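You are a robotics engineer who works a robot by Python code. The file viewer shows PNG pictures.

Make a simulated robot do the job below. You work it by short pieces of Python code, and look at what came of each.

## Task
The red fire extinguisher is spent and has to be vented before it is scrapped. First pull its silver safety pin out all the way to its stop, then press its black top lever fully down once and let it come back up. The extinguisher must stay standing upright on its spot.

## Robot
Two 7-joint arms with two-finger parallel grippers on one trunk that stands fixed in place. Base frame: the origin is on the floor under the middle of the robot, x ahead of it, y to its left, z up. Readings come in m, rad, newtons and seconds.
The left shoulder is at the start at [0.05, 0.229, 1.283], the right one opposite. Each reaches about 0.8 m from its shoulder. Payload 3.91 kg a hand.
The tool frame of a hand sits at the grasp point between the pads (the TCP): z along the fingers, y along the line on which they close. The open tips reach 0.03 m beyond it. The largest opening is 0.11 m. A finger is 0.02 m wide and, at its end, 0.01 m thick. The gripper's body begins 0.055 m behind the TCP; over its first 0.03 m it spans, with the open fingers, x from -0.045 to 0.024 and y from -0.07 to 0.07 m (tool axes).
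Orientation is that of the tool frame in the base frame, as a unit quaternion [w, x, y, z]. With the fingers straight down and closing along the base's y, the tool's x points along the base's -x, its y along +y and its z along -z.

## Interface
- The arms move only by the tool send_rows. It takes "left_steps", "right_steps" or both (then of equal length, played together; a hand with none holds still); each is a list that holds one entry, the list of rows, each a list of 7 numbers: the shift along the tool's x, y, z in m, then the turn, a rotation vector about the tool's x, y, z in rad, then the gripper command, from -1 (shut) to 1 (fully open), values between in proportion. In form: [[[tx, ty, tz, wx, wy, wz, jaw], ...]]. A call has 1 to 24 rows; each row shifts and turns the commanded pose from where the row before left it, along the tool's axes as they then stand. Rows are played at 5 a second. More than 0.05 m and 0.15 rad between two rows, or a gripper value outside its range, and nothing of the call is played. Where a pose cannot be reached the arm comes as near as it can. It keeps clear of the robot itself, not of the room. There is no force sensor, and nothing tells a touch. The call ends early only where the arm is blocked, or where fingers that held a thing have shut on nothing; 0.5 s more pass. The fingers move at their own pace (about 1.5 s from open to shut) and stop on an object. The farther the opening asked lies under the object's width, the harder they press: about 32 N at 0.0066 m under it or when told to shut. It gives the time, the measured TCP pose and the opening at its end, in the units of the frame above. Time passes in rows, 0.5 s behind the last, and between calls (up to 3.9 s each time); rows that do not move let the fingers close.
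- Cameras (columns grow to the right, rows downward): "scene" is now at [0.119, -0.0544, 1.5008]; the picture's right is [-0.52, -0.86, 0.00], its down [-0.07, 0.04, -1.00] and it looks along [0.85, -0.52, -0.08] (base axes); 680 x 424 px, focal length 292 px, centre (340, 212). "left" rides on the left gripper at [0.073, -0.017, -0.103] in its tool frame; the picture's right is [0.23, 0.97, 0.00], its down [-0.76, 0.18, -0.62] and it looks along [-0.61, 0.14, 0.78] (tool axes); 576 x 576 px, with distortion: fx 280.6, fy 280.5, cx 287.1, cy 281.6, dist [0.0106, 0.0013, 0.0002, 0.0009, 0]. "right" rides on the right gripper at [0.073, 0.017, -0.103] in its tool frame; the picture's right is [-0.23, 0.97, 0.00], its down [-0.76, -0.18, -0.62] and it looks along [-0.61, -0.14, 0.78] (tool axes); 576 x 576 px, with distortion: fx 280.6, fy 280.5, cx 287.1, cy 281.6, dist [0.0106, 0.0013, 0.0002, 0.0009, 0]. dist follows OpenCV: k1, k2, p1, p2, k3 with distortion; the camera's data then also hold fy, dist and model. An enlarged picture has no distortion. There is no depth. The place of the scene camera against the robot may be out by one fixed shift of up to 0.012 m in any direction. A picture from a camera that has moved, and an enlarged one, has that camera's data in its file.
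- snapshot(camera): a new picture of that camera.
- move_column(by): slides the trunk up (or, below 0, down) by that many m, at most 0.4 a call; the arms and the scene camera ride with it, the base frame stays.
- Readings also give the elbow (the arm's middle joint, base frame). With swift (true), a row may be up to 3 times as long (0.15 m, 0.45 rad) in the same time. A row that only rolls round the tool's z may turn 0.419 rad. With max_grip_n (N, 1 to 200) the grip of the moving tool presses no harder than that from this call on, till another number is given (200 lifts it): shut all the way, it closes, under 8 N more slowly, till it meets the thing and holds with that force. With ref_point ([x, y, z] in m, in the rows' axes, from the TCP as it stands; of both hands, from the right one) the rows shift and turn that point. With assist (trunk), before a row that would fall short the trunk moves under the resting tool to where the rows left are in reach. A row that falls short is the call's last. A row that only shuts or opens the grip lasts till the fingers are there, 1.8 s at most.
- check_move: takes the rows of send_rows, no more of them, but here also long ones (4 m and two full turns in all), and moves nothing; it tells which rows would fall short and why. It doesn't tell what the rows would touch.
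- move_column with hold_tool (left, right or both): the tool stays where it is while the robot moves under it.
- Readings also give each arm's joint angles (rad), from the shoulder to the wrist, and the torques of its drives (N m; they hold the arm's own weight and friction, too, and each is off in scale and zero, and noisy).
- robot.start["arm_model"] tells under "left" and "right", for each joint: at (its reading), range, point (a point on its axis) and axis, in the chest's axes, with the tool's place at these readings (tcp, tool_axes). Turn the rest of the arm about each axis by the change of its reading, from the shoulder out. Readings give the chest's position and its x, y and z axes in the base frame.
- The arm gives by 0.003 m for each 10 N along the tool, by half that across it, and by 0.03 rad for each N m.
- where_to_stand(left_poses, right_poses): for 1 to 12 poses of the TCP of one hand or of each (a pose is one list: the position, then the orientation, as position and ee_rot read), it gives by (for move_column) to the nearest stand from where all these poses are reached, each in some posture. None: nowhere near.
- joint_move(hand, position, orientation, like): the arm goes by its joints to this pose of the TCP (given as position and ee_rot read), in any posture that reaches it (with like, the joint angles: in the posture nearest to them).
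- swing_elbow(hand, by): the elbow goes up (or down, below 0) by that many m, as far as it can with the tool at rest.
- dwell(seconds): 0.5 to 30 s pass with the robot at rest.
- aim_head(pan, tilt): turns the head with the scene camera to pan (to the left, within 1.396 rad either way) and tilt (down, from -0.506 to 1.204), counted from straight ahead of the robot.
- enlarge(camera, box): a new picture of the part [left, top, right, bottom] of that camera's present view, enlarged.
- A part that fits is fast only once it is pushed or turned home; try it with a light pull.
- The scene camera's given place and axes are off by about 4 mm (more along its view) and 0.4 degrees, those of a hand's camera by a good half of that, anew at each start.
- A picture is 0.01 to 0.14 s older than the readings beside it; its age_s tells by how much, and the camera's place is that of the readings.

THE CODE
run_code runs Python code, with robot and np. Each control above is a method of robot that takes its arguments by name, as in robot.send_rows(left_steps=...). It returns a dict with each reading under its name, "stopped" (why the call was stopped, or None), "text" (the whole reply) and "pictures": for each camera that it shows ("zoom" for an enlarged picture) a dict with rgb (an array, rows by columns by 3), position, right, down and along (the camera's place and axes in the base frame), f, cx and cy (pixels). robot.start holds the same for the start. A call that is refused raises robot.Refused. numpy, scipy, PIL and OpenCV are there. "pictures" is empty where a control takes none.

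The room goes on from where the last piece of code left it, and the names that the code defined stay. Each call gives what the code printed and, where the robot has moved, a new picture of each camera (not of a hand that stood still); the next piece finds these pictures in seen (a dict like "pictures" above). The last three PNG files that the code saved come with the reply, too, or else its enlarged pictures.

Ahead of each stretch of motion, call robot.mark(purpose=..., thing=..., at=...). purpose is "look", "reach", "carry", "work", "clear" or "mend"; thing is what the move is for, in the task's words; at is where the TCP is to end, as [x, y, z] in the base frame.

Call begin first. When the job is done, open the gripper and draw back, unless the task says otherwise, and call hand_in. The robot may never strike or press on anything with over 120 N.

Request:
begin()

```text
The code runs in /workdir/runs/start0.
t: 0.0
left_position: [0.2884, -0.0014, 1.5043]
left_ee_rot: [0.0, 0.0, 1.0, -0.001]
left_finger_gap: 0.1101
left_joint angles: [2.615, 0.131, -1.567, 1.189, -0.59, 2.011, -1.845]
left_joint torques: [8.19, 3.08, 2.45, -3.88, 0.05, -0.05, -0.07]
left_elbow: [0.2064, 0.2493, 1.5479]
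right_position: [0.2059, -0.2032, 1.5036]
right_ee_rot: [0.0, 0.0, 1.0, 0.0]
right_finger_gap: 0.11
right_joint angles: [0.173, 2.56, 0.799, 1.667, -0.284, 2.011, -2.342]
right_joint torques: [2.17, 3.15, 1.45, -4.78, 0.06, 0.02, -0.04]
right_elbow: [0.0208, -0.3868, 1.5498]
trunk travel left (down, up): [-0.503, 0.0]
chest position: [-0.0006, 0.0004, 1.2833]
chest axes: [[1.0, 0.0, 0.0], [0.0, 1.0, 0.0], [0.0, 0.0, 1.0]]
head pan, tilt: [-0.545, 0.082]
at 0 s; pictures: scene, right, left
```

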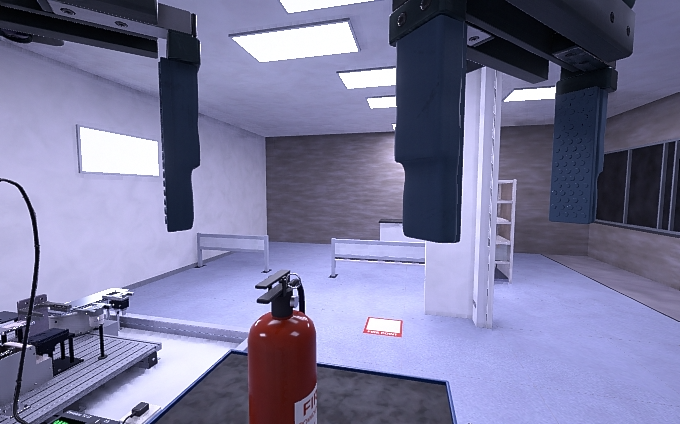

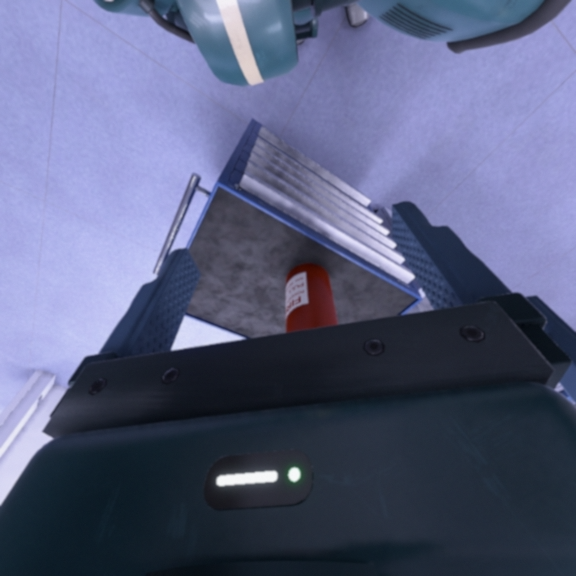

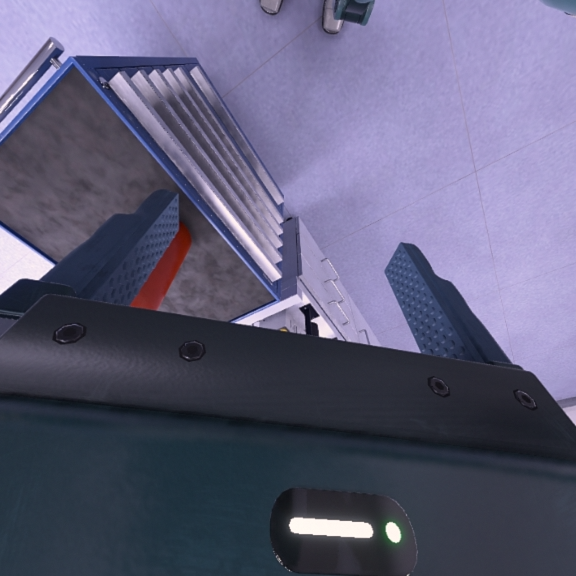

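```python
import json
s=robot.start
for k,v in s.items():
    if k not in('pictures',): print(k, v)
for k,p in s['pictures'].items(): print(k,{a:b for a,b in p.items() if a!='rgb'})
r=robot.enlarge(camera='scene',box=[230,255,330,335])
z0=r['pictures']['zoom']
print({a:b for a,b in z0.items() if a!='rgb'})
```

```text
stopped None
text t: 0.0
left_position: [0.2884, -0.0014, 1.5043]
left_ee_rot: [0.0, 0.0, 1.0, -0.001]
left_finger_gap: 0.1101
left_joint angles: [2.615, 0.131, -1.567, 1.189, -0.59, 2.011, -1.845]
left_joint torques: [8.19, 3.08, 2.45, -3.88, 0.05, -0.05, -0.07]
left_elbow: [0.2064, 0.2493, 1.5479]
right_position: [0.2059, -0.2032, 1.5036]
right_ee_rot: [0.0, 0.0, 1.0, 0.0]
right_finger_gap: 0.11
right_joint angles: [0.173, 2.56, 0.799, 1.667, -0.284, 2.011, -2.342]
right_joint torques: [2.17, 3.15, 1.45, -4.78, 0.06, 0.02, -0.04]
right_elbow: [0.0208, -0.3868, 1.5498]
trunk travel left (down, up): [-0.503, 0.0]
chest position: [-0.0006, 0.0004, 1.2833]
chest axes: [[1.0, 0.0, 0.0], [0.0, 1.0, 0.0], [0.0, 0.0, 1.0]]
head pan, tilt: [-0.545, 0.082]
t 0.0
left_position [0.2884, -0.0014, 1.5043]
left_ee_rot [0.0, 0.0, 1.0, -0.001]
left_finger_gap 0.1101
left_joint angles [2.615, 0.131, -1.567, 1.189, -0.59, 2.011, -1.845]
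left_joint torques [8.19, 3.08, 2.45, -3.88, 0.05, -0.05, -0.07]
left_elbow [0.2064, 0.2493, 1.5479]
right_position [0.2059, -0.2032, 1.5036]
right_ee_rot [0.0, 0.0, 1.0, 0.0]
right_finger_gap 0.11
right_joint angles [0.173, 2.56, 0.799, 1.667, -0.284, 2.011, -2.342]
right_joint torques [2.17, 3.15, 1.45, -4.78, 0.06, 0.02, -0.04]
right_elbow [0.0208, -0.3868, 1.5498]
trunk travel left (down, up) [-0.503, 0.0]
chest position [-0.0006, 0.0004, 1.2833]
chest axes [[1.0, 0.0, 0.0], [0.0, 1.0, 0.0], [0.0, 0.0, 1.0]]
head pan, tilt [-0.545, 0.082]
arm_model {'left': {'at': [2.61363, 0.1309, -1.56731, 1.18874, -0.59044, 2.00992, -1.84429], 'range': [[-1.15192, 2.96706], [-0.40143, 2.56563], [-2.56563, 2.56563], [0.03491, 2.51327], [-2.86234, 2.86234], [-2.00713, 2.00713], [-3.00197, 3.00197]], 'point': [[0.05, 0.1646, 0.0], [0.05, 0.229, 0.0], [0.0964, 0.2411, 0.0797], [0.2061, 0.2496, 0.2678], [0.2383, 0.1758, 0.3237], [0.2882, -0.0019, 0.4105], [0.2882, -0.0019, 0.3555]], 'axis': [[0.0, -1.0, 0.0], [-0.8639, 0.0, 0.5037], [-0.4994, -0.1306, -0.8565], [0.8641, -0.0035, -0.5033], [-0.2445, 0.8712, -0.4257], [0.9628, 0.2704, 0.0005], [-0.0006, 0.0004, 1.0]], 'slides': [False, False, False, False, False, False, False], 'tcp': [0.2883, -0.002, 0.2205], 'tool_axes': [[-1.0, -0.0002, -0.0006], [-0.0002, 1.0, -0.0004], [0.0006, -0.0004, -1.0]]}, 'right': {'at': [0.17209, 2.56005, 0.79954, 1.66696, -0.28536, 2.00992, -2.34153], 'range': [[-1.15192, 2.96706], [-0.40143, 2.56563], [-2.56563, 2.56563], [0.03491, 2.51327], [-2.86234, 2.86234], [-2.00713, 2.00713], [-3.00197, 3.00197]], 'point': [[0.05, -0.1646, 0.0], [0.05, -0.229, 0.0], [0.0367, -0.2801, 0.0766], [0.018, -0.3873, 0.2654], [0.0769, -0.3348, 0.3236], [0.2055, -0.2024, 0.4105], [0.2055, -0.2023, 0.3555]], 'axis': [[0.0, -1.0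, 0.0], [-0.9852, 0.0, -0.1712], [-0.143, -0.5494, 0.8233], [-0.772, 0.5825, 0.2546], [0.6302, 0.6491, 0.426], [-0.7174, 0.6966, -0.0001], [0.0007, 0.0006, -1.0]], 'slides': [False, False, False, False, False, False, False], 'tcp': [0.2056, -0.2023, 0.2205], 'tool_axes': [[-1.0, 0.0, -0.0007], [0.0, 1.0, 0.0006], [0.0007, 0.0006, -1.0]]}}
scene {'position': array([ 0.119 , -0.0544,  1.5008]), 'right': array([-0.5179, -0.8554,  0.    ]), 'down': array([-0.07  ,  0.0424, -0.9966]), 'along': array([ 0.8525, -0.5162, -0.0819]), 'f': 292.3, 'cx': 340.0, 'cy': 212.0, 'age_s': 0.046}
right {'position': array([ 0.1317, -0.1855,  1.6066]), 'right': array([2.291e-01, 9.734e-01, 4.000e-04]), 'down': array([ 0.7611, -0.1795,  0.6233]), 'along': array([ 0.6067, -0.1425, -0.782 ]), 'f': 280.6, 'cx': 287.1, 'cy': 281.6, 'fy': 280.5, 'dist': array([0.0106, 0.0013, 0.0002, 0.0009, 0.    ]), 'model': 'radial', 'age_s': 0.032}
left {'position': array([ 0.2144, -0.0188,  1.6069]), 'right': array([-2.273e-01,  9.738e-01, -7.000e-04]), 'down': array([0.7607, 0.1781, 0.6243]), 'along': array([ 0.6081,  0.1413, -0.7812]), 'f': 280.6, 'cx': 287.1, 'cy': 281.6, 'fy': 280.5, 'dist': array([0.0106, 0.0013, 0.0002, 0.0009, 0.    ]), 'model': 'radial', 'age_s': 0.049}
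{'position': array([ 0.119 , -0.0544,  1.5008]), 'right': array([-0.5179, -0.8554,  0.    ]), 'down': array([-0.07  ,  0.0424, -0.9966]), 'along': array([ 0.8525, -0.5162, -0.0819]), 'f': 1549.3, 'cx': 658.0, 'cy': -227.9, 'age_s': 0.046}
at 0 s; pictures: 002_zoom.png
```

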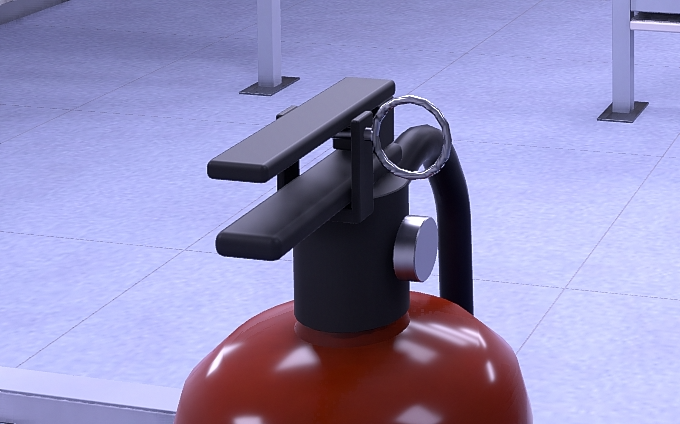

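```python
from PIL import Image
S0=robot.start['pictures']
r=robot.enlarge(camera='scene',box=[250,262,320,312]); z1=r['pictures']['zoom']
Image.fromarray(z1['rgb']).save('a.png')
robot.mark(purpose='look',thing='fire extinguisher',at=robot.start['right_position'])
r=robot.aim_head(pan=-0.4,tilt=0.55)
print(r['text'])
for k,p in r['pictures'].items(): print(k,{a:b for a,b in p.items() if a!='rgb'})
```

```text
t: 1.3
left_position: [0.2884, -0.0014, 1.5043]
left_ee_rot: [0.0, 0.0, 1.0, -0.001]
left_finger_gap: 0.1101
left_joint angles: [2.615, 0.131, -1.567, 1.189, -0.59, 2.011, -1.845]
left_joint torques: [8.11, 3.0, 2.45, -3.89, 0.06, -0.06, -0.09]
left_elbow: [0.2064, 0.2493, 1.5479]
right_position: [0.2059, -0.2032, 1.5036]
right_ee_rot: [0.0, 0.0, 1.0, 0.0]
right_finger_gap: 0.11
right_joint angles: [0.173, 2.56, 0.799, 1.667, -0.284, 2.011, -2.342]
right_joint torques: [2.14, 3.41, 1.39, -4.78, 0.06, 0.02, -0.04]
right_elbow: [0.0208, -0.3868, 1.5498]
trunk travel left (down, up): [-0.503, 0.0]
chest position: [-0.0006, 0.0004, 1.2833]
chest axes: [[1.0, 0.0, 0.0], [0.0, 1.0, 0.0], [0.0, 0.0, 1.0]]
head pan, tilt: [-0.4, 0.55]
at 1 s; pictures: scene, a.png
```

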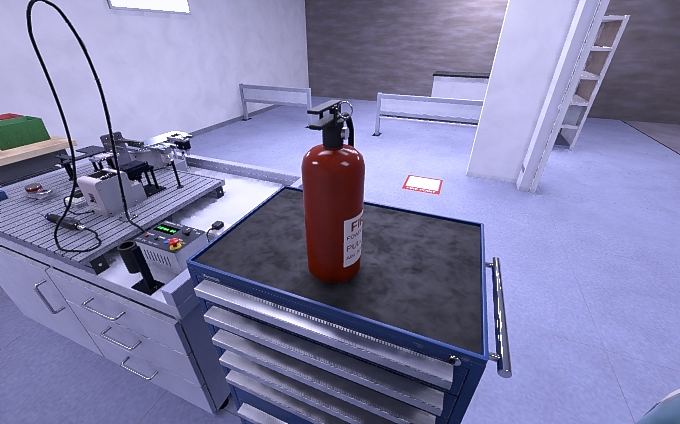

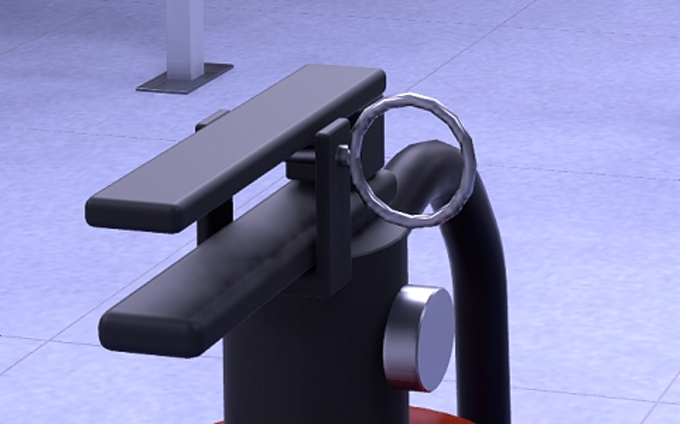

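```python
S1=seen['scene']; print({a:b for a,b in S1.items() if a!='rgb'})
z2=robot.enlarge(camera='scene',box=[295,92,375,152])['pictures']['zoom']
z3=robot.enlarge(camera='right',box=[160,150,440,430])['pictures']['zoom']
z4=robot.enlarge(camera='left',box=[0,30,330,360])['pictures']['zoom']
for z in (z2,z3,z4): print(z['rgb'].shape,{a:b for a,b in z.items() if a!='rgb'})
```

```text
{'position': array([ 0.1224, -0.0393,  1.4517]), 'right': array([-0.3884, -0.9215,  0.    ]), 'down': array([-0.4817,  0.203 , -0.8525]), 'along': array([ 0.7856, -0.3311, -0.5227]), 'f': 292.3, 'cx': 340.0, 'cy': 212.0, 'age_s': 0.023}
(424, 680, 3) {'position': array([ 0.1224, -0.0393,  1.4517]), 'right': array([-0.3884, -0.9215,  0.    ]), 'down': array([-0.4817,  0.203 , -0.8525]), 'along': array([ 0.7856, -0.3311, -0.5227]), 'f': 2065.8, 'cx': 375.3, 'cy': 848.0, 'age_s': 0.023}
(576, 576, 3) {'position': array([ 0.1317, -0.1855,  1.6066]), 'right': array([2.291e-01, 9.734e-01, 5.000e-04]), 'down': array([ 0.7611, -0.1795,  0.6233]), 'along': array([ 0.6067, -0.1424, -0.782 ]), 'f': 578.6, 'cx': 262.0, 'cy': 270.8, 'age_s': 0.043}
(576, 576, 3) {'position': array([ 0.2145, -0.0188,  1.6069]), 'right': array([-2.273e-01,  9.738e-01, -8.000e-04]), 'down': array([0.7607, 0.1782, 0.6243]), 'along': array([ 0.6081,  0.1413, -0.7812]), 'f': 493.2, 'cx': 499.9, 'cy': 438.2, 'age_s': 0.027}
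at 1 s; pictures: 006_zoom.png, 007_zoom.png, 008_zoom.png
```

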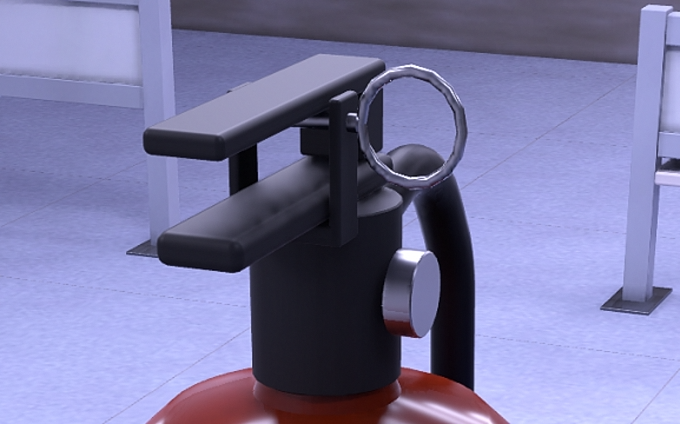

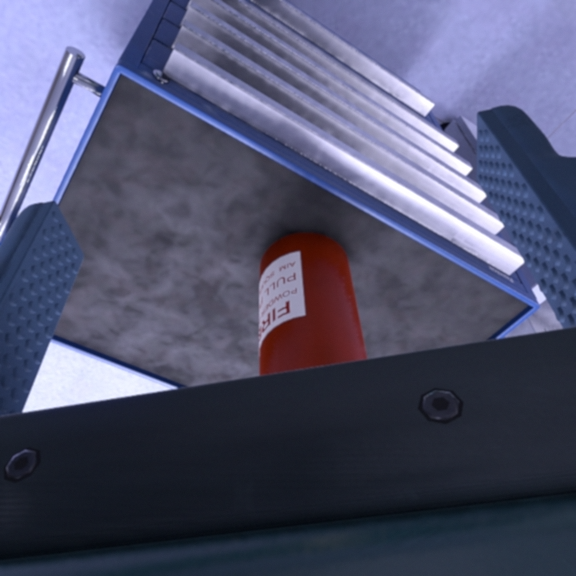

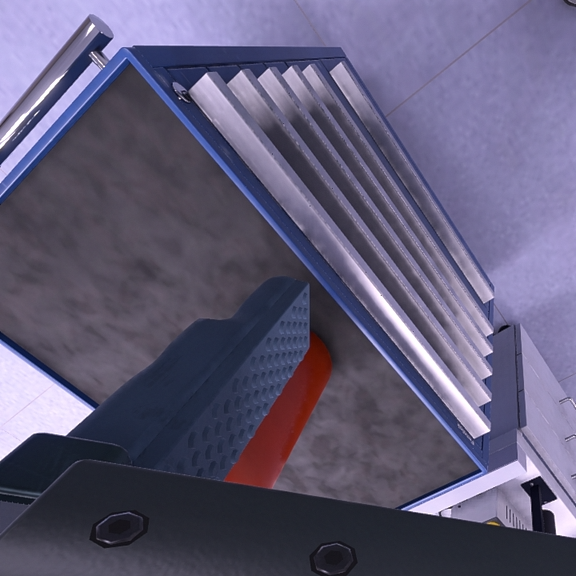

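```python
def ray(c,u,v):
    d=c['along']+c['right']*(u-c['cx'])/c['f']+c['down']*(v-c['cy'])/c.get('fy',c['f'])
    return np.array(c['position']),d/np.linalg.norm(d)
def tri(*obs):
    A=np.zeros((3,3));b=np.zeros(3);R=[]
    for c,u,v in obs:
        o,d=ray(c,u,v);M=np.eye(3)-np.outer(d,d);A+=M;b+=M@o;R.append((M,o))
    p=np.linalg.solve(A,b)
    return p.round(4),[round(float(np.linalg.norm(M@(p-o))),4) for M,o in R]
def proj(c,p):
    q=np.array(p)-c['position'];z=q@c['along']
    return np.array([c['cx']+c['f']*(q@c['right'])/z,c['cy']+c.get('fy',c['f'])*(q@c['down'])/z])
def onz(c,u,v,z):
    o,d=ray(c,u,v);return (o+d*(z-o[2])/d[2]).round(4)
print(tri((S1,486,359),(z3,117,66),(z4,128,49)))
print(tri((S1,188,262),(z3,538,304),(z4,488,472)))
print('ring',tri((z1,413,160),(z2,412,127)))
print('pin',tri((z1,343,155),(z2,353,122)))
print('lever tip',tri((z1,132,215),(z2,184,144)))
print('lever tipL',tri((z1,85,210),(z2,143,140)))
print('handle tip',tri((z1,150,335),(z2,200,252)))
print('lever far L',tri((z1,308,65),(z2,317,54)))
print('lever far R',tri((z1,385,72),(z2,384,61)))
print('gauge',tri((z1,436,339),(z2,425,293)))
print('cheek top',tri((z1,345,118),(z2,353,91)))
```

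```text
(array([ 0.3062, -0.3924,  0.9623]), [0.0044, 0.0051, 0.0021])
(array([0.8236, 0.1002, 0.9308]), [0.0034, 0.0036, 0.0003])
ring (array([ 0.5676, -0.2357,  1.346 ]), [0.0003, 0.0003])
pin (array([ 0.5769, -0.2249,  1.3461]), [0.0004, 0.0004])
lever tip (array([ 0.5472, -0.1746,  1.3518]), [0.0005, 0.0005])
lever tipL (array([ 0.5557, -0.1684,  1.3514]), [0.0004, 0.0004])
handle tip (array([ 0.5502, -0.1781,  1.3282]), [0.0004, 0.0004])
lever far L (array([ 0.6175, -0.2322,  1.3534]), [0.0003, 0.0003])
lever far R (array([ 0.6055, -0.2449,  1.353 ]), [0.0003, 0.0003])
gauge (array([ 0.5802, -0.2452,  1.3034]), [0.0002, 0.0002])
cheek top (array([ 0.5837, -0.2278,  1.3514]), [0.0003, 0.0003])
at 1 s; pictures: none, as the robot has not moved
```

```python
z5=robot.enlarge(camera='scene',box=[230,135,450,295])['pictures']['zoom']
z6=robot.enlarge(camera='right',box=[260,245,360,345])['pictures']['zoom']
z7=robot.enlarge(camera='left',box=[110,210,220,320])['pictures']['zoom']
```

```text
at 1 s; pictures: 009_zoom.png, 010_zoom.png, 011_zoom.png
```

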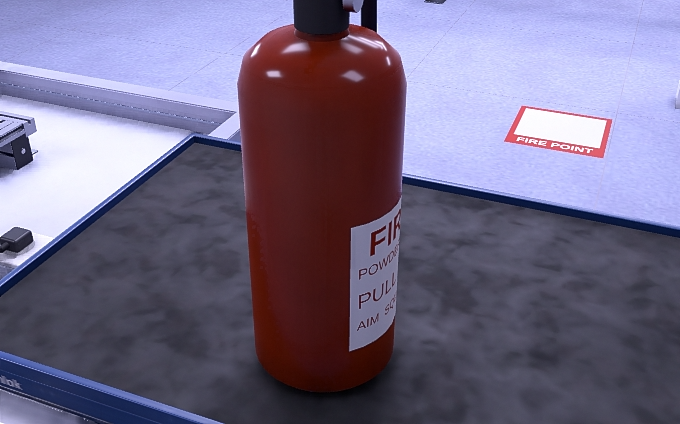

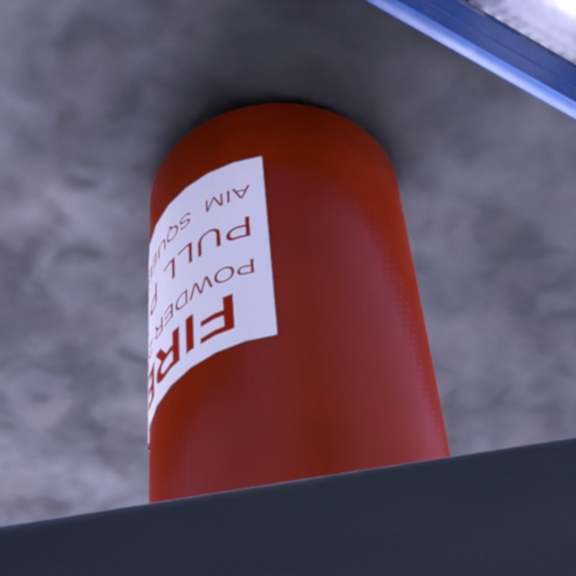

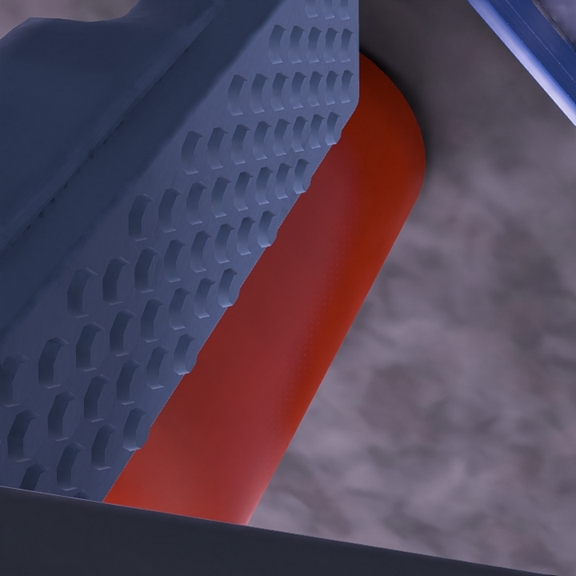

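```python
from scipy.optimize import least_squares
print('label',tri((z5,351,228),(z6,277,335)),tri((z5,349,351),(z6,262,156)))
T=[(z5,239,100),(z5,256,340),(z5,406,100),(z5,395,330),(z6,150,220),(z6,149,490),(z6,399,190),(z6,449,450),(z7,418,195),(z7,250,520)]
def res(x):
    out=[]
    for c,u,v in T:
        o,d=ray(c,u,v);n=np.array([-d[1],d[0]]);n/=np.linalg.norm(n)
        out.append(abs(n@(x[:2]-o[:2]))-x[2])
    return out
f=least_squares(res,[0.59,-0.22,0.055]);print(f.x,np.round(f.fun,4))
# neck bearings
for c,u,v in [(z2,252,300),(z2,402,300),(z0,294,280),(z0,409,290),(z1,224,400),(z1,408,400)]:
    o,d=ray(c,u,v);n=np.array([-d[1],d[0]]);n/=np.linalg.norm(n);print(n@(f.x[:2]-o[:2]))
```

```text
label (array([ 0.5794, -0.2407,  1.1243]), [0.0005, 0.0005]) (array([ 0.5846, -0.2415,  0.9945]), [0.0012, 0.0012])
[ 0.64274753 -0.24384293  0.06406453] [ 0.0007  0.0013  0.0009  0.001  -0.0009 -0.0009 -0.0009 -0.0009  0.0001
 -0.0003]
-0.020019636275322435
0.020888720859092685
-0.02243280379218385
0.018418607964293822
-0.022481045686783635
0.018433561436449496
at 1 s; pictures: none, as the robot has not moved
```

```python
from scipy.spatial.transform import Rotation as Rot, Slerp
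AM=robot.start['arm_model']
def fk(h,q,chest=np.array([-0.0006,0.0004,1.2833]),allp=False):
    m=AM[h];R=np.eye(3);t=np.zeros(3);pts=[]
    for i in range(7):
        a=np.array(m['axis'][i]);a/=np.linalg.norm(a);p=np.array(m['point'][i])
        pts.append(R@p+t+chest)
        Ri=Rot.from_rotvec(a*(q[i]-m['at'][i])).as_matrix()
        t=t+R@(p-Ri@p);R=R@Ri
    P=R@np.array(m['tcp'])+t+chest;Rt=R@np.array(m['tool_axes']).T
    return (P,Rt,pts) if allp else (P,Rt)
def q2R(q): return Rot.from_quat([q[1],q[2],q[3],q[0]]).as_matrix()
def R2q(R):
    x,y,z,w=Rot.from_matrix(R).as_quat();return [float(w),float(x),float(y),float(z)]
def ik(h,P,R,q0,w=0.002):
    rg=np.array(AM[h]['range']);q0=np.clip(q0,rg[:,0]+1e-3,rg[:,1]-1e-3)
    def f(q):
        p,r=fk(h,q);return np.r_[p-P,0.2*Rot.from_matrix(r@R.T).as_rotvec(),w*(q-q0)]
    s=least_squares(f,q0,bounds=(rg[:,0],rg[:,1]));return s.x,np.linalg.norm(s.fun[:6])
def ori(yaw,pitch,up=1):
    z=np.array([np.cos(yaw)*np.cos(pitch),np.sin(yaw)*np.cos(pitch),-np.sin(pitch)])
    x=up*np.array([np.cos(yaw)*np.sin(pitch),np.sin(yaw)*np.sin(pitch),np.cos(pitch)])
    return np.c_[x,np.cross(z,x),z]
# lever direction from horizontal cross edges / long edges
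for zz in (1.345,):
    for c,pts in ((z1,[(90,197),(176,207),(385,70),(308,64)]),(z2,[(147,128),(220,136),(383,59),(317,54)])):
        P=[onz(c,u,v,zz) for u,v in pts];print(P)
        for a,b in((0,3),(1,2),(0,1),(3,2)):
            d=P[b]-P[a];print(round(np.degrees(np.arctan2(d[1],d[0])),1),round(np.linalg.norm(d),4))
rng=np.random.default_rng(0)
d=np.radians
for h,P,yaw,pit in(('left',[0.585,-0.187,1.312],-45,0),('right',[0.59,-0.262,1.347],45,30)):
    for up in(1,-1):
        R=ori(d(yaw),d(pit),up)
        R0=q2R(robot.start[h+'_ee_rot'])
        print(h,up,'turn',np.linalg.norm(Rot.from_matrix(R0.T@R).as_rotvec()))
        q,e=ik(h,np.array(P),R,np.array(robot.start[h+'_joint angles']));print('  near',q.round(2),round(e,4),fk(h,q,allp=True)[2][3].round(3))
        q,e=ik(h,np.array(P),R,np.array([1,0.5,0,1,0,0,0.]));print('  nat ',q.round(2),round(e,4),fk(h,q,allp=True)[2][3].round(3))
```

```text
[array([ 0.5817, -0.1758,  1.345 ]), array([ 0.5677, -0.1881,  1.345 ]), array([ 0.6337, -0.2557,  1.345 ]), array([ 0.6472, -0.2426,  1.345 ])]
-45.6 0.0936
-45.7 0.0945
-138.7 0.0186
-135.9 0.0188
[array([ 0.5937, -0.1812,  1.345 ]), array([ 0.5796, -0.194 ,  1.345 ]), array([ 0.6465, -0.2624,  1.345 ]), array([ 0.6595, -0.2489,  1.345 ])]
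-45.8 0.0944
-45.6 0.0957
-137.8 0.019
-133.9 0.0187
left 1 turn 2.592207201530058
  near [ 1.77  0.07 -1.74  1.41  0.03 -0.53 -1.34] 0.0001 [0.354 0.231 1.342]
  nat  [ 0.98 -0.26 -0.66  1.41 -2.86  0.72  0.2 ] 0.0002 [0.305 0.138 1.132]
left -1 turn 1.7170574571787978
  near [ 1.18 -0.07 -0.95  1.4  -2.86  0.64 -2.53] 0.001 [0.338 0.19  1.176]
  nat  [ 0.96 -0.29 -0.62  1.41  0.28 -0.73  0.14] 0.0 [0.299 0.129 1.127]
right 1 turn 2.4659897971095446
  near [-0.46  2.53  0.21  1.48  0.39  0.66 -1.31] 0.0 [ 0.181 -0.402  1.505]
  nat  [ 1.46  0.95 -0.86  1.48 -1.41  1.17 -0.29] 0.0 [ 0.242 -0.472  1.274]
right -1 turn 1.2866583608681754
  near [-1.15  2.06  1.51  1.71 -1.46  0.78 -3.  ] 0.0504 [ 0.199 -0.493  1.349]
  nat  [ 1.17  0.57 -0.16  1.48  1.25 -1.61 -0.32] 0.0 [ 0.299 -0.393  1.198]
at 1 s; pictures: none, as the robot has not moved
```

```python
C=np.array([0.643,-0.244,0]);th=d(-45.7)
U=-np.array([np.cos(th),np.sin(th),0]);Wd=np.array([-U[1],U[0],0]);Z=np.array([0,0,1.])
print(U,Wd)
def E(u,w,z): return C+u*U+w*Wd+z*Z
cmd={h:(np.array(robot.start[h+'_position']),q2R(robot.start[h+'_ee_rot'])) for h in('left','right')}
def prof(n,ramp=3):
    v=np.array([min(1,(i+1)/(ramp+1),(n-i)/(ramp+1)) for i in range(n)]);return np.cumsum(v)/v.sum()
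def line(a,b,n,j0,j1,ramp=3):
    rv=Rot.from_matrix(a[1].T@b[1]).as_rotvec()
    return [(a[0]+(b[0]-a[0])*s,a[1]@Rot.from_rotvec(rv*s).as_matrix(),j0+(j1-j0)*s) for s in prof(n,ramp)]
def rows(start,poses):
    p,R=start;out=[]
    for p1,R1,j in poses:
        out.append([float(x) for x in np.r_[R.T@(p1-p),Rot.from_matrix(R.T@R1).as_rotvec(),j]]);p,R=p1,R1
    return [out]
def jaw(g): return 2*g/0.11-1
RL=ori(th,0);RR=ori(th+np.pi/2,d(45))
preL=(E(0.165,0,1.318),RL)
ring=E(0.022,0.033,1.337)
preR=(ring-RR[:,2]*0.095,RR)
print(preL[0],preR[0])
PL=line(cmd['left'],preL,22,1,jaw(0.05));PR=line(cmd['right'],preR,22,1,jaw(0.04))
r=robot.check_move(left_steps=rows(cmd['left'],PL),right_steps=rows(cmd['right'],PR));print(r['text'])
for h,P in(('left',PL),('right',PR)):
    q=np.array(robot.start[h+'_joint angles'])
    for p,R,j in P:
        q,e=ik(h,p,R,q);pts=fk(h,q,allp=True)[2];print(h,q.round(2),round(e,4),pts[3].round(2),pts[5].round(2))
```

```text
[-0.69841529  0.71569273 -0.        ] [-0.71569273 -0.69841529  0.        ]
[ 0.52776148 -0.1259107   1.318     ] [ 0.55594024 -0.29821861  1.40417514]
every row is in reach
left [ 2.6   0.14 -1.57  1.19 -0.58  1.99 -1.83] 0.0 [0.21 0.25 1.55] [0.29 0.   1.69]
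left [ 2.59  0.15 -1.58  1.2  -0.57  1.94 -1.79] 0.0 [0.21 0.26 1.55] [0.3  0.01 1.69]
left [ 2.56  0.18 -1.6   1.23 -0.55  1.87 -1.73] 0.0 [0.22 0.27 1.54] [0.32 0.02 1.68]
left [ 2.53  0.22 -1.61  1.26 -0.53  1.76 -1.65] 0.0 [0.23 0.28 1.53] [0.33 0.03 1.66]
left [ 2.49  0.26 -1.63  1.31 -0.52  1.65 -1.58] 0.0 [0.23 0.29 1.53] [0.35 0.04 1.65]
left [ 2.46  0.3  -1.65  1.36 -0.51  1.53 -1.51] 0.0 [0.24 0.3  1.52] [0.36 0.05 1.63]
left [ 2.43  0.34 -1.66  1.41 -0.51  1.41 -1.44] 0.0 [0.25 0.31 1.51] [0.37 0.06 1.61]
left [ 2.4   0.37 -1.68  1.46 -0.5   1.27 -1.37] 0.0 [0.25 0.32 1.5 ] [0.38 0.07 1.59]
left [ 2.37  0.41 -1.71  1.52 -0.51  1.14 -1.31] 0.0 [0.25 0.33 1.49] [0.39 0.08 1.57]
left [ 2.35  0.44 -1.73  1.58 -0.51  0.99 -1.24] 0.0 [0.26 0.34 1.48] [0.39 0.08 1.55]
left [ 2.33  0.46 -1.76  1.63 -0.52  0.84 -1.18] 0.0 [0.26 0.35 1.48] [0.4  0.09 1.53]
left [ 2.31  0.48 -1.8   1.68 -0.52  0.69 -1.11] 0.0 [0.26 0.35 1.47] [0.4  0.09 1.5 ]
left [ 2.3   0.48 -1.85  1.73 -0.53  0.52 -1.04] 0.0 [0.26 0.36 1.47] [0.4  0.09 1.48]
left [ 2.3   0.48 -1.91  1.77 -0.53  0.35 -0.97] 0.0 [0.27 0.35 1.47] [0.4  0.09 1.46]
left [ 2.3   0.45 -1.97  1.81 -0.5   0.18 -0.9 ] 0.0 [0.27 0.35 1.47] [0.4  0.08 1.43]
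left [ 2.31  0.41 -2.04  1.83 -0.46 -0.   -0.86] 0.0 [0.27 0.34 1.47] [0.4  0.07 1.41]
left [ 2.3   0.36 -2.09  1.85 -0.39 -0.17 -0.83] 0.0 [0.28 0.32 1.47] [0.4  0.06 1.39]
left [ 2.28  0.31 -2.12  1.85 -0.31 -0.34 -0.81] 0.0 [0.28 0.31 1.47] [0.4  0.05 1.37]
left [ 2.24  0.26 -2.13  1.84 -0.24 -0.49 -0.79] 0.0 [0.29 0.29 1.46] [0.4  0.04 1.35]
left [ 2.21  0.22 -2.13  1.82 -0.19 -0.59 -0.77] 0.0 [0.3  0.28 1.46] [0.4  0.02 1.33]
left [ 2.18  0.19 -2.13  1.81 -0.15 -0.66 -0.76] 0.0 [0.31 0.27 1.45] [0.4  0.01 1.32]
left [ 2.17  0.18 -2.12  1.8  -0.14 -0.69 -0.75] 0.0 [0.31 0.27 1.45] [0.4  0.01 1.32]
right [ 0.17  2.56  0.78  1.66 -0.29  2.   -2.33] 0.0 [ 0.02 -0.39  1.55] [ 0.21 -0.21  1.69]
right [ 0.16  2.56  0.75  1.66 -0.29  1.98 -2.29] 0.0 [ 0.02 -0.39  1.55] [ 0.22 -0.21  1.69]
right [ 0.14  2.55  0.71  1.65 -0.29  1.95 -2.24] 0.0 [ 0.03 -0.39  1.55] [ 0.24 -0.22  1.69]
right [ 0.12  2.55  0.66  1.63 -0.28  1.91 -2.18] 0.0 [ 0.03 -0.39  1.55] [ 0.26 -0.24  1.68]
right [ 0.09  2.55  0.61  1.61 -0.27  1.87 -2.11] 0.0 [ 0.04 -0.39  1.55] [ 0.28 -0.25  1.67]
right [ 0.07  2.54  0.56  1.59 -0.26  1.82 -2.04] 0.0 [ 0.05 -0.39  1.55] [ 0.29 -0.27  1.66]
right [ 0.05  2.54  0.52  1.57 -0.25  1.78 -1.98] 0.0 [ 0.05 -0.39  1.55] [ 0.31 -0.28  1.66]
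right [ 0.02  2.54  0.48  1.55 -0.23  1.73 -1.91] 0.0 [ 0.06 -0.4   1.54] [ 0.33 -0.3   1.65]
right [-0.    2.54  0.44  1.53 -0.21  1.68 -1.84] 0.0 [ 0.07 -0.4   1.54] [ 0.34 -0.31  1.64]
right [-0.03  2.54  0.4   1.51 -0.19  1.63 -1.78] 0.0 [ 0.08 -0.4   1.54] [ 0.35 -0.32  1.63]
right [-0.06  2.54  0.36  1.49 -0.17  1.58 -1.71] 0.0 [ 0.08 -0.4   1.54] [ 0.37 -0.34  1.62]
right [-0.08  2.54  0.33  1.46 -0.15  1.52 -1.64] 0.0 [ 0.09 -0.4   1.54] [ 0.38 -0.35  1.61]
right [-0.11  2.55  0.3   1.45 -0.12  1.47 -1.57] 0.0 [ 0.1  -0.4   1.54] [ 0.39 -0.36  1.6 ]
right [-0.14  2.55  0.28  1.43 -0.09  1.41 -1.5 ] 0.0 [ 0.1  -0.4   1.54] [ 0.4  -0.37  1.6 ]
right [-0.17  2.56  0.25  1.41 -0.06  1.35 -1.42] 0.0 [ 0.11 -0.4   1.54] [ 0.41 -0.37  1.59]
right [-0.2   2.57  0.23  1.39 -0.04  1.29 -1.35] 0.0 [ 0.12 -0.39  1.54] [ 0.42 -0.38  1.58]
right [-0.23  2.57  0.22  1.37 -0.02  1.23 -1.26] 0.0 [ 0.13 -0.39  1.53] [ 0.43 -0.38  1.57]
right [-0.26  2.57  0.22  1.35 -0.01  1.17 -1.17] 0.0 [ 0.14 -0.39  1.53] [ 0.44 -0.39  1.56]
right [-0.3   2.57  0.22  1.33 -0.01  1.11 -1.07] 0.0 [ 0.15 -0.39  1.53] [ 0.45 -0.39  1.55]
right [-0.33  2.57  0.23  1.32 -0.02  1.06 -0.99] 0.0 [ 0.15 -0.39  1.53] [ 0.45 -0.39  1.54]
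right [-0.35  2.57  0.23  1.3  -0.02  1.03 -0.93] 0.0 [ 0.16 -0.39  1.52] [ 0.46 -0.39  1.54]
right [-0.36  2.57  0.24  1.3  -0.03  1.02 -0.9 ] 0.0 [ 0.16 -0.39  1.52] [ 0.46 -0.39  1.54]
at 1 s; pictures: scene
```

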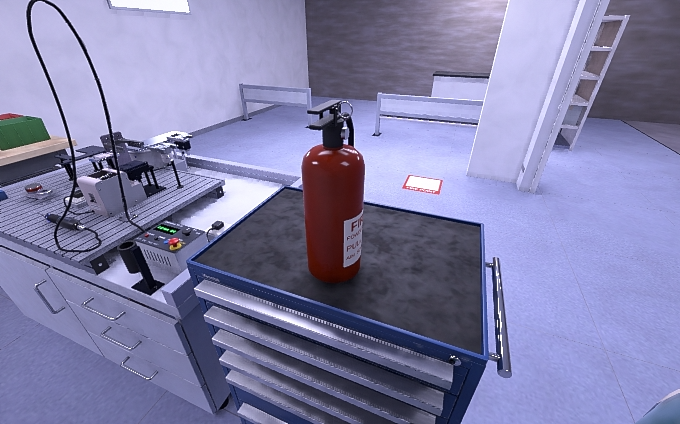

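```python
gR=ring-RR[:,2]*0.021
laterR=[(preR[0],RR,0),(gR,RR,0),(gR+Wd*0.07,RR,0),(gR+Wd*0.07-RR[:,2]*0.04,RR,0),(E(0.06,0,1.37)-RR[:,2]*0.03,RR,0),(E(0.06,0,1.33)-RR[:,2]*0.03,RR,0)]
laterL=[(preL[0],RL,0)]+[(E(0.075,0,1.312),RL,0)]*5
r=robot.check_move(left_steps=rows(cmd['left'],laterL),right_steps=rows(cmd['right'],laterR));print(r['text'])
def go(L=None,R=None,**kw):
    global last
    a={}
    if L:a['left_steps']=rows(cmd['left'],L)
    if R:a['right_steps']=rows(cmd['right'],R)
    r=robot.send_rows(**a,**kw);last=r
    if L:cmd['left']=L[-1][:2]
    if R:cmd['right']=R[-1][:2]
    print('stopped',r['stopped']);print(r['text'])
    for h in cmd:
        print(h,'err',(np.array(r[h+'_position'])-cmd[h][0]).round(4),Rot.from_matrix(q2R(r[h+'_ee_rot'])@cmd[h][1].T).as_rotvec().round(4))
    return r
if 'every row is in reach' in r['text']:
    robot.mark(purpose='reach',thing='fire extinguisher carry handle (left hand) and silver safety pin (right hand)',at=[float(x) for x in preR[0]])
    r=go(PL,PR)
```

```text
every row is in reach
stopped None
t: 6.3
left_position: [0.5283, -0.1241, 1.318]
left_ee_rot: [0.274, 0.65, -0.275, 0.653]
left_finger_gap: 0.0506
left_joint angles: [2.215, 0.15, -2.176, 1.799, -0.166, -0.703, -0.668]
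left_joint torques: [12.61, 2.74, 4.7, -3.28, -0.4, -0.82, -0.08]
left_elbow: [0.3069, 0.2591, 1.4597]
right_position: [0.556, -0.2964, 1.4043]
right_ee_rot: [-0.145, 0.855, 0.349, 0.355]
right_finger_gap: 0.0393
right_joint angles: [-0.442, 2.4, 0.532, 1.302, -0.372, 1.049, -0.693]
right_joint torques: [10.32, 6.23, 4.48, -4.32, 0.46, -0.55, -0.09]
right_elbow: [0.1651, -0.4323, 1.4872]
left joints allow a turn about the tool's z of: [2.967, -5.061]
right joints allow a turn about the tool's z of: [3.84, -2.618]
trunk travel left (down, up): [-0.503, 0.0]
chest position: [-0.0006, 0.0005, 1.2832]
chest axes: [[1.0, 0.0, 0.0], [0.0, 1.0, -0.0001], [0.0, 0.0001, 1.0]]
head pan, tilt: [-0.4, 0.55]
left err [0.0005 0.0018 0.    ] [-0.0003 -0.0045  0.0001]
right err [0.0001 0.0018 0.0001] [ 0.0013 -0.0011  0.002 ]
at 6 s; pictures: scene, right, left
```

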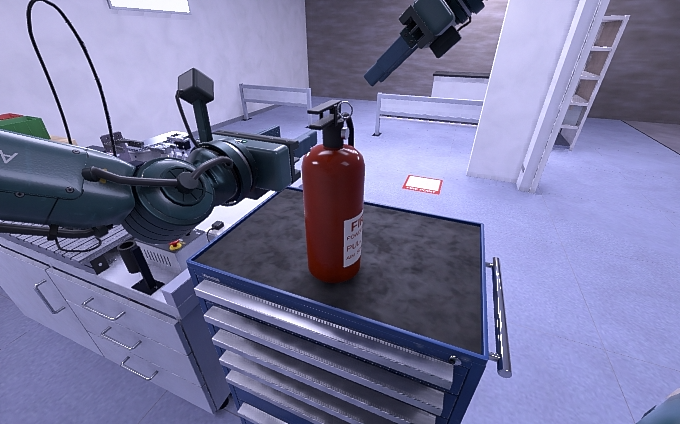

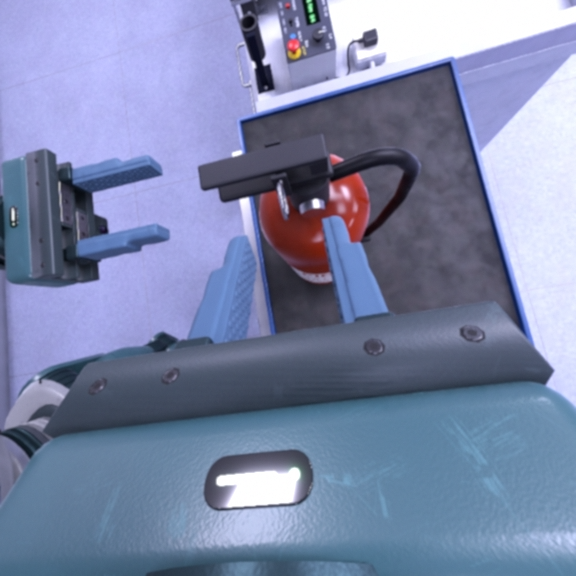

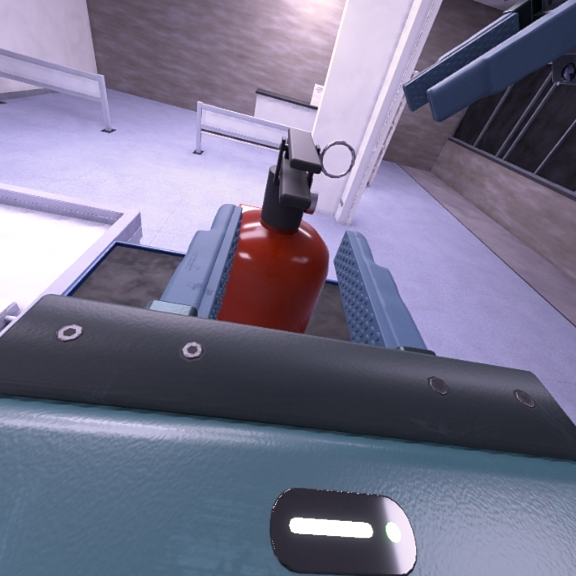

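```python
zl=robot.enlarge(camera='left',box=[250,115,370,235])['pictures']['zoom']
zr=robot.enlarge(camera='right',box=[190,105,350,265])['pictures']['zoom']
zs=robot.enlarge(camera='scene',box=[250,55,440,180])['pictures']['zoom']
for z in (zl,zr,zs): print(z['rgb'].shape,{a:b for a,b in z.items() if a!='rgb'}, proj(z,ring))
```

```text
(576, 576, 3) {'position': array([ 0.4683, -0.04  ,  1.3903]), 'right': array([-0.6967, -0.6809,  0.2256]), 'down': array([-0.561 ,  0.3212, -0.763 ]), 'along': array([ 0.4471, -0.6582, -0.6057]), 'f': 1349.4, 'cx': 178.1, 'cy': 799.1, 'age_s': 0.03} [394.99600853 198.14638108]
(576, 576, 3) {'position': array([ 0.5547, -0.3245,  1.5281]), 'right': array([ 0.5673, -0.8076, -0.1611]), 'down': array([-0.8235, -0.5587, -0.0986]), 'along': array([-0.0104,  0.1886, -0.982 ]), 'f': 1011.1, 'cx': 349.6, 'cy': 634.8, 'age_s': 0.047} [347.8360235  319.49569719]
(424, 680, 3) {'position': array([ 0.1224, -0.0391,  1.4516]), 'right': array([-3.884e-01, -9.215e-01,  1.000e-04]), 'down': array([-0.4817,  0.2029, -0.8525]), 'along': array([ 0.7856, -0.3311, -0.5227]), 'f': 991.6, 'cx': 323.0, 'cy': 532.5, 'age_s': 0.027} [339.52224758 186.6639983 ]
at 6 s; pictures: 017_zoom.png, 018_zoom.png, 019_zoom.png
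```

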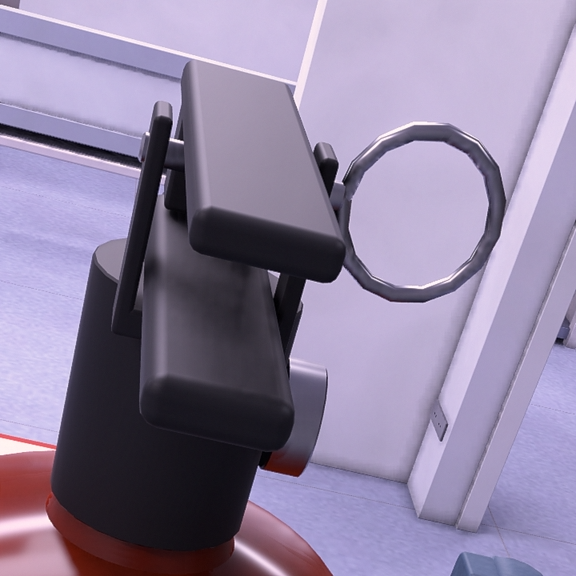

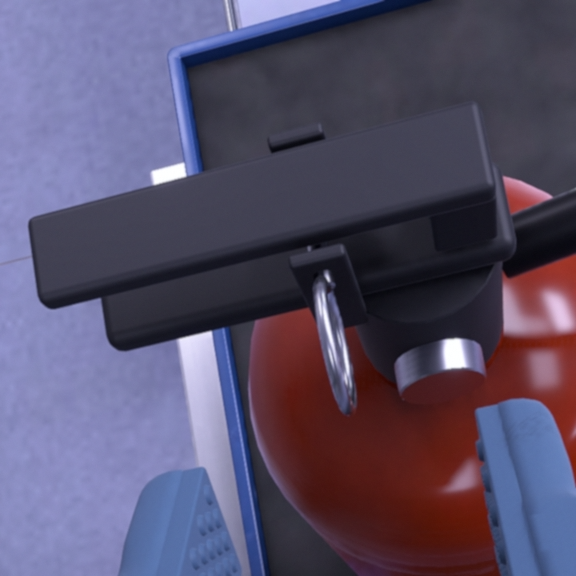

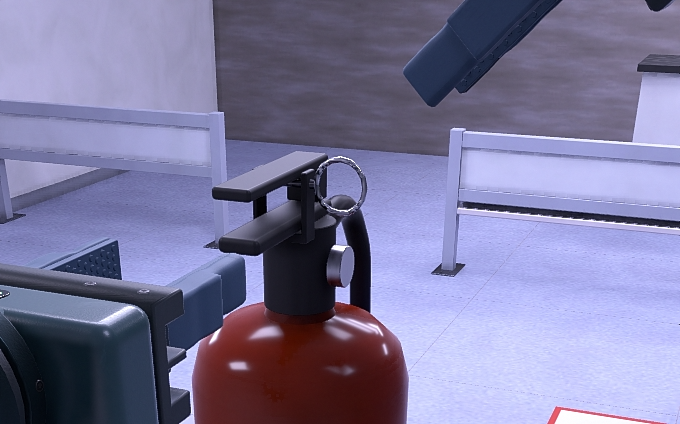

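```python
def toE(p): p=np.array(p)-C;return np.array([p@U,p@Wd,p[2]]).round(4)
def show(n,*o):
    p,e=tri(*o);print(n,toE(p),e)
for n,a,b,c in [('ring',(422,212),(334,343),(412,127)),
 ('cheekR top',(326,149),(316,254),(344,93)),
 ('cheekL top',(164,106),(296,134),None),
 ('lever tip topR',(341,240),(42,290),(222,137)),
 ('lever tip topL',(194,210),(30,220),(145,130)),
 ('lever far topR',(288,84),(491,186),(384,60)),
 ('lever far topL',(188,60),(475,104),(317,54)),
 ('handle tip topR',(290,402),(112,334),(240,243)),
 ('gauge',None,(444,385),(425,293))]:
    if a: show(n+' LR',(zl,*a),(zr,*b))
    if c: show(n+'    RS',(zr,*b),(z2,*c))
    if a and c: show(n+'    LS',(zl,*a),(z2,*c))
show('handle tip centre LS',(zl,216,411),(z2,200,252))
show('lever tip centre LS',(zl,267,246),(z2,184,145))
print('TCP',toE(last['left_position']),toE(last['right_position']))
from PIL import ImageDraw
def tips(h,r=None):
    r=r or last
    P=np.array(r[h+'_position']);R=q2R(r[h+'_ee_rot']);g=r[h+'_finger_gap']/2
    return [P+R@np.array([x,s*(g+t),0.03]) for x in(-0.01,0.01) for s in(-1,1) for t in (0,0.01)]
def overlay(z,pts,name):
    im=Image.fromarray(z['rgb']);dr=ImageDraw.Draw(im)
    for p in pts:
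        u,v=proj(z,p);dr.ellipse([u-2,v-2,u+2,v+2],fill=(0,255,0))
    im.save(name)
zl2=robot.enlarge(camera='left',box=[200,50,460,310])['pictures']['zoom']
zr2=robot.enlarge(camera='right',box=[110,90,370,350])['pictures']['zoom']
for z,n in((zl2,'a.png'),(zr2,'b.png'),(zs,'c.png')): overlay(z,tips('left')+tips('right'),n)
```

```text
ring LR [0.0256 0.0372 1.3368] [0.0002, 0.0002]
ring    RS [0.0257 0.0364 1.3378] [0.0011, 0.0011]
ring    LS [0.0292 0.0366 1.3382] [0.0007, 0.0007]
cheekR top LR [0.0254 0.0195 1.342 ] [0.001, 0.001]
cheekR top    RS [0.026  0.0193 1.3439] [0.0021, 0.0021]
cheekR top    LS [0.0281 0.0182 1.3441] [0.0011, 0.0011]
cheekL top LR [ 0.0255 -0.0074  1.3417] [0.0019, 0.0019]
lever tip topR LR [0.0818 0.0154 1.3434] [0.0, 0.0]
lever tip topR    RS [0.0824 0.0139 1.3445] [0.0019, 0.0019]
lever tip topR    LS [0.0873 0.0144 1.3457] [0.0009, 0.0009]
lever tip topL LR [ 0.0831 -0.003   1.3421] [0.0018, 0.0018]
lever tip topL    RS [ 0.0841 -0.0035  1.3439] [0.0033, 0.0033]
lever tip topL    LS [ 0.0875 -0.0049  1.3453] [0.0012, 0.0012]
lever far topR LR [-0.01    0.0149  1.3439] [0.0013, 0.0013]
lever far topR    RS [-0.0092  0.0151  1.3453] [0.0019, 0.0019]
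lever far topR    LS [-0.0084  0.0135  1.3455] [0.0007, 0.0007]
lever far topL LR [-0.0101 -0.0034  1.3431] [0.002, 0.002]
lever far topL    RS [-0.0089 -0.003   1.345 ] [0.0028, 0.0028]
lever far topL    LS [-0.0082 -0.0053  1.3455] [0.0009, 0.0009]
handle tip topR LR [0.077  0.0158 1.3187] [0.0, 0.0]
handle tip topR    RS [0.0773 0.0147 1.3199] [0.0016, 0.0016]
handle tip topR    LS [0.0815 0.0151 1.3211] [0.0007, 0.0007]
gauge    RS [0.0063 0.0327 1.2914] [0.0011, 0.0011]
handle tip centre LS [0.0825 0.005  1.318 ] [0.0009, 0.0009]
lever tip centre LS [0.0882 0.0053 1.3432] [0.001, 0.001]
TCP [ 0.1659 -0.0017  1.318 ] [0.0233 0.0989 1.4043]
at 6 s; pictures: a.png, b.png, c.png
```

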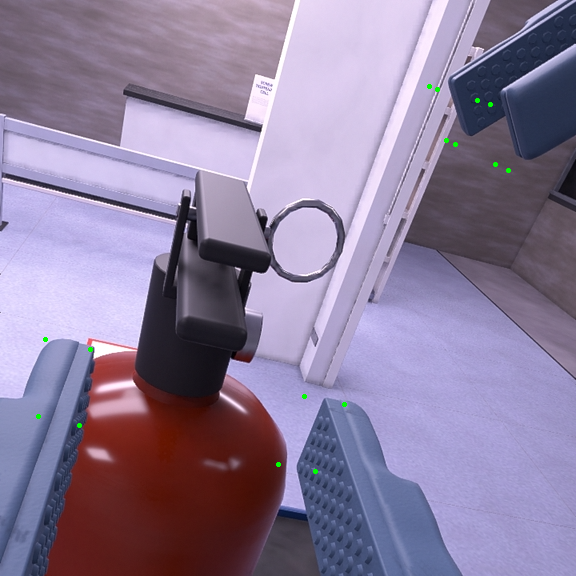

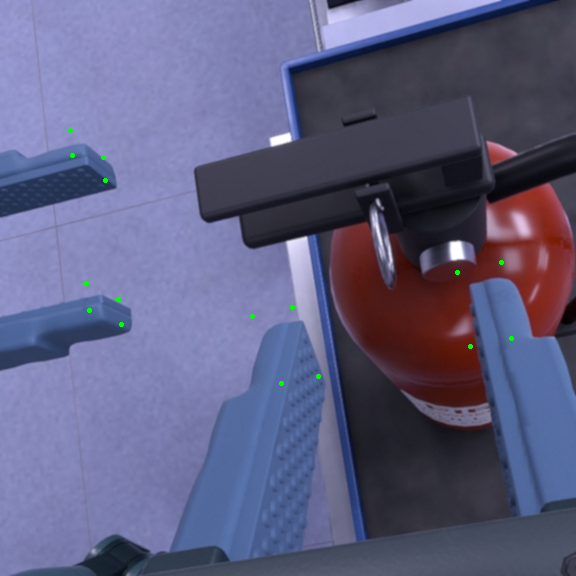

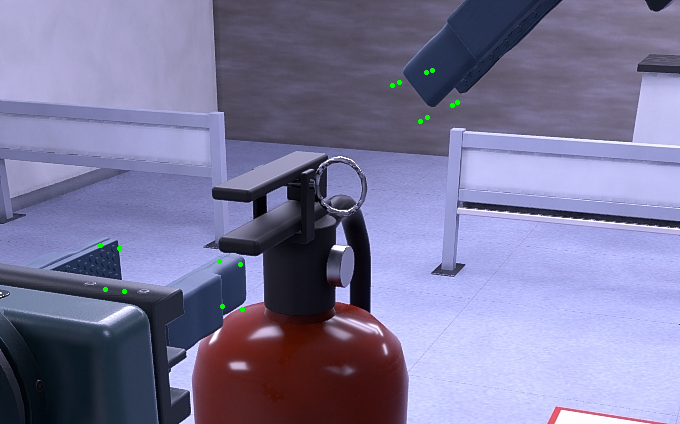

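```python
state0=last
def adj(c,x):
    Rm=Rot.from_rotvec(x[3:6]).as_matrix();c2=dict(c)
    B=np.c_[c['right'],c['down'],c['along']]
    c2['position']=c['position']+B@x[:3];B2=B@Rm
    c2['right'],c2['down'],c2['along']=B2.T;return c2
print(RL[:,1]@Wd,RR[:,1]@U)
# finger obs: cam key, picture, hand, side(tool y sign), x sign, pixel
FO=[('l',zl2,'left',-1,1,(97,345)),('l',zl2,'left',1,1,(326,399)),('l',zl2,'left',1,-1,(297,468)),
    ('l',zl2,'right',1,1,(449,79)),('l',zl2,'right',1,-1,(469,136)),
    ('r',zr2,'right',-1,1,(302,321)),('r',zr2,'right',-1,-1,(325,390)),('r',zr2,'right',1,1,(470,285)),
    ('r',zr2,'left',-1,1,(109,166)),('r',zr2,'left',-1,-1,(116,187)),
    ('s',zs,'left',-1,1,(118,241)),('s',zs,'right',-1,1,(402,72)),('s',zs,'right',-1,-1,(430,108))]
PO={'ring':((422,212),(334,343),(412,127)),'cheekR':((326,149),(316,254),(344,93)),'cheekL':((164,106),(296,134),None),
 'tipR':((341,240),(42,290),(222,137)),'tipL':((194,210),(30,220),(145,130)),'farR':((288,84),(491,186),(384,60)),'farL':((188,60),(475,104),(317,54)),'hR':((290,402),(112,334),(240,243)),
 'hC':((216,411),None,(200,252))}
names=list(PO);p0=[]
for n in names: p0+=list(tri(*[(c,*o) for c,o in zip((zl,zr,z2),PO[n]) if o])[0])
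def resid(x):
    cam={'l':x[0:6],'r':x[6:12],'s':x[12:18]};fg=x[18:21];ho={'left':x[21:24],'right':x[24:27]};P=x[27:].reshape(-1,3)
    o=list(x[0:3]/.0023)+list(x[3:6]/.004)+list(x[6:9]/.0023)+list(x[9:12]/.004)+list(x[12:15]/.007)+list(x[15:18]/.007)+list(fg/.001)+list(x[21:27]/.001)
    def e(c,k,p,uv):
        c2=adj(c,cam[k]);return list((proj(c2,p)-uv)/c['f']*((p-c2['position'])@c2['along'])/.0006)
    for k,c,h,sy,sx,uv in FO:
        p=np.array(state0[h+'_position'])+ho[h]+q2R(state0[h+'_ee_rot'])@np.array([sx*(.01+fg[0]),sy*(state0[h+'_finger_gap']/2+fg[1]),.03+fg[2]])
        o+=e(c,k,p,uv)
    for n,p in zip(names,P):
        for k,c,uv in zip('lrs',(zl,zr,z2),PO[n]):
            if uv:o+=e(c,k,p,uv)
    return np.array(o)
s=least_squares(resid,np.r_[np.zeros(27),p0],x_scale=0.001,loss='soft_l1');x=s.x
CAM={'left':x[0:6],'right':x[6:12],'scene':x[12:18]}
np.set_printoptions(suppress=True,linewidth=150)
print(x[:18].reshape(3,6).round(4),x[18:27].round(4),np.abs(s.fun).max())
for n,p in zip(names,x[27:].reshape(-1,3)):print(n,toE(p))
print(s.fun[27:].round(1))
```

```text
1.0 -1.0
[[-0.0025 -0.0006  0.0046 -0.0011 -0.0005  0.001 ]
 [-0.0023 -0.002  -0.0041 -0.0006 -0.0009 -0.0007]
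 [ 0.0006  0.0019  0.0041 -0.0012 -0.0047  0.0005]] [-0.      0.0011 -0.0002 -0.0004 -0.0004 -0.0003 -0.0002  0.0001  0.0002] 15.00852972124874
ring [0.0279 0.034  1.3349]
cheekR [0.0277 0.016  1.3408]
cheekL [ 0.0279 -0.0108  1.3407]
tipR [0.0858 0.012  1.3424]
tipL [ 0.0867 -0.0064  1.342 ]
farR [-0.0086  0.0114  1.3422]
farL [-0.0084 -0.007   1.342 ]
hR [0.0804 0.0126 1.3181]
hC [0.0806 0.0028 1.3146]
[ -0.5   0.9  -0.2  -0.6  -0.1  -0.3   0.9   0.3  -0.8   0.1  -0.6  -0.4  -0.1  -1.9   0.1  -0.2 -15.   -1.4   0.4   0.8   1.2   0.1   0.8   0.2
   1.   -0.1  -0.4  -0.1   0.2   2.3  -0.6  -0.5   0.3  -0.4   0.2   0.2  -0.5   0.4   0.3   0.3  -0.   -0.4  -0.3  -0.4   0.3   2.2  -0.7  -0.2
   0.8  -0.1  -0.1  -1.2   0.1   0.9  -0.    0.1   0.2   0.3  -0.3  -0.3   0.2   0.   -0.2  -0.7   0.4   0.4  -0.2   0.1   0.4   1.6  -0.9  -0.9
  -0.    0.1   0.   -0.1]
at 6 s; pictures: none, as the robot has not moved
```

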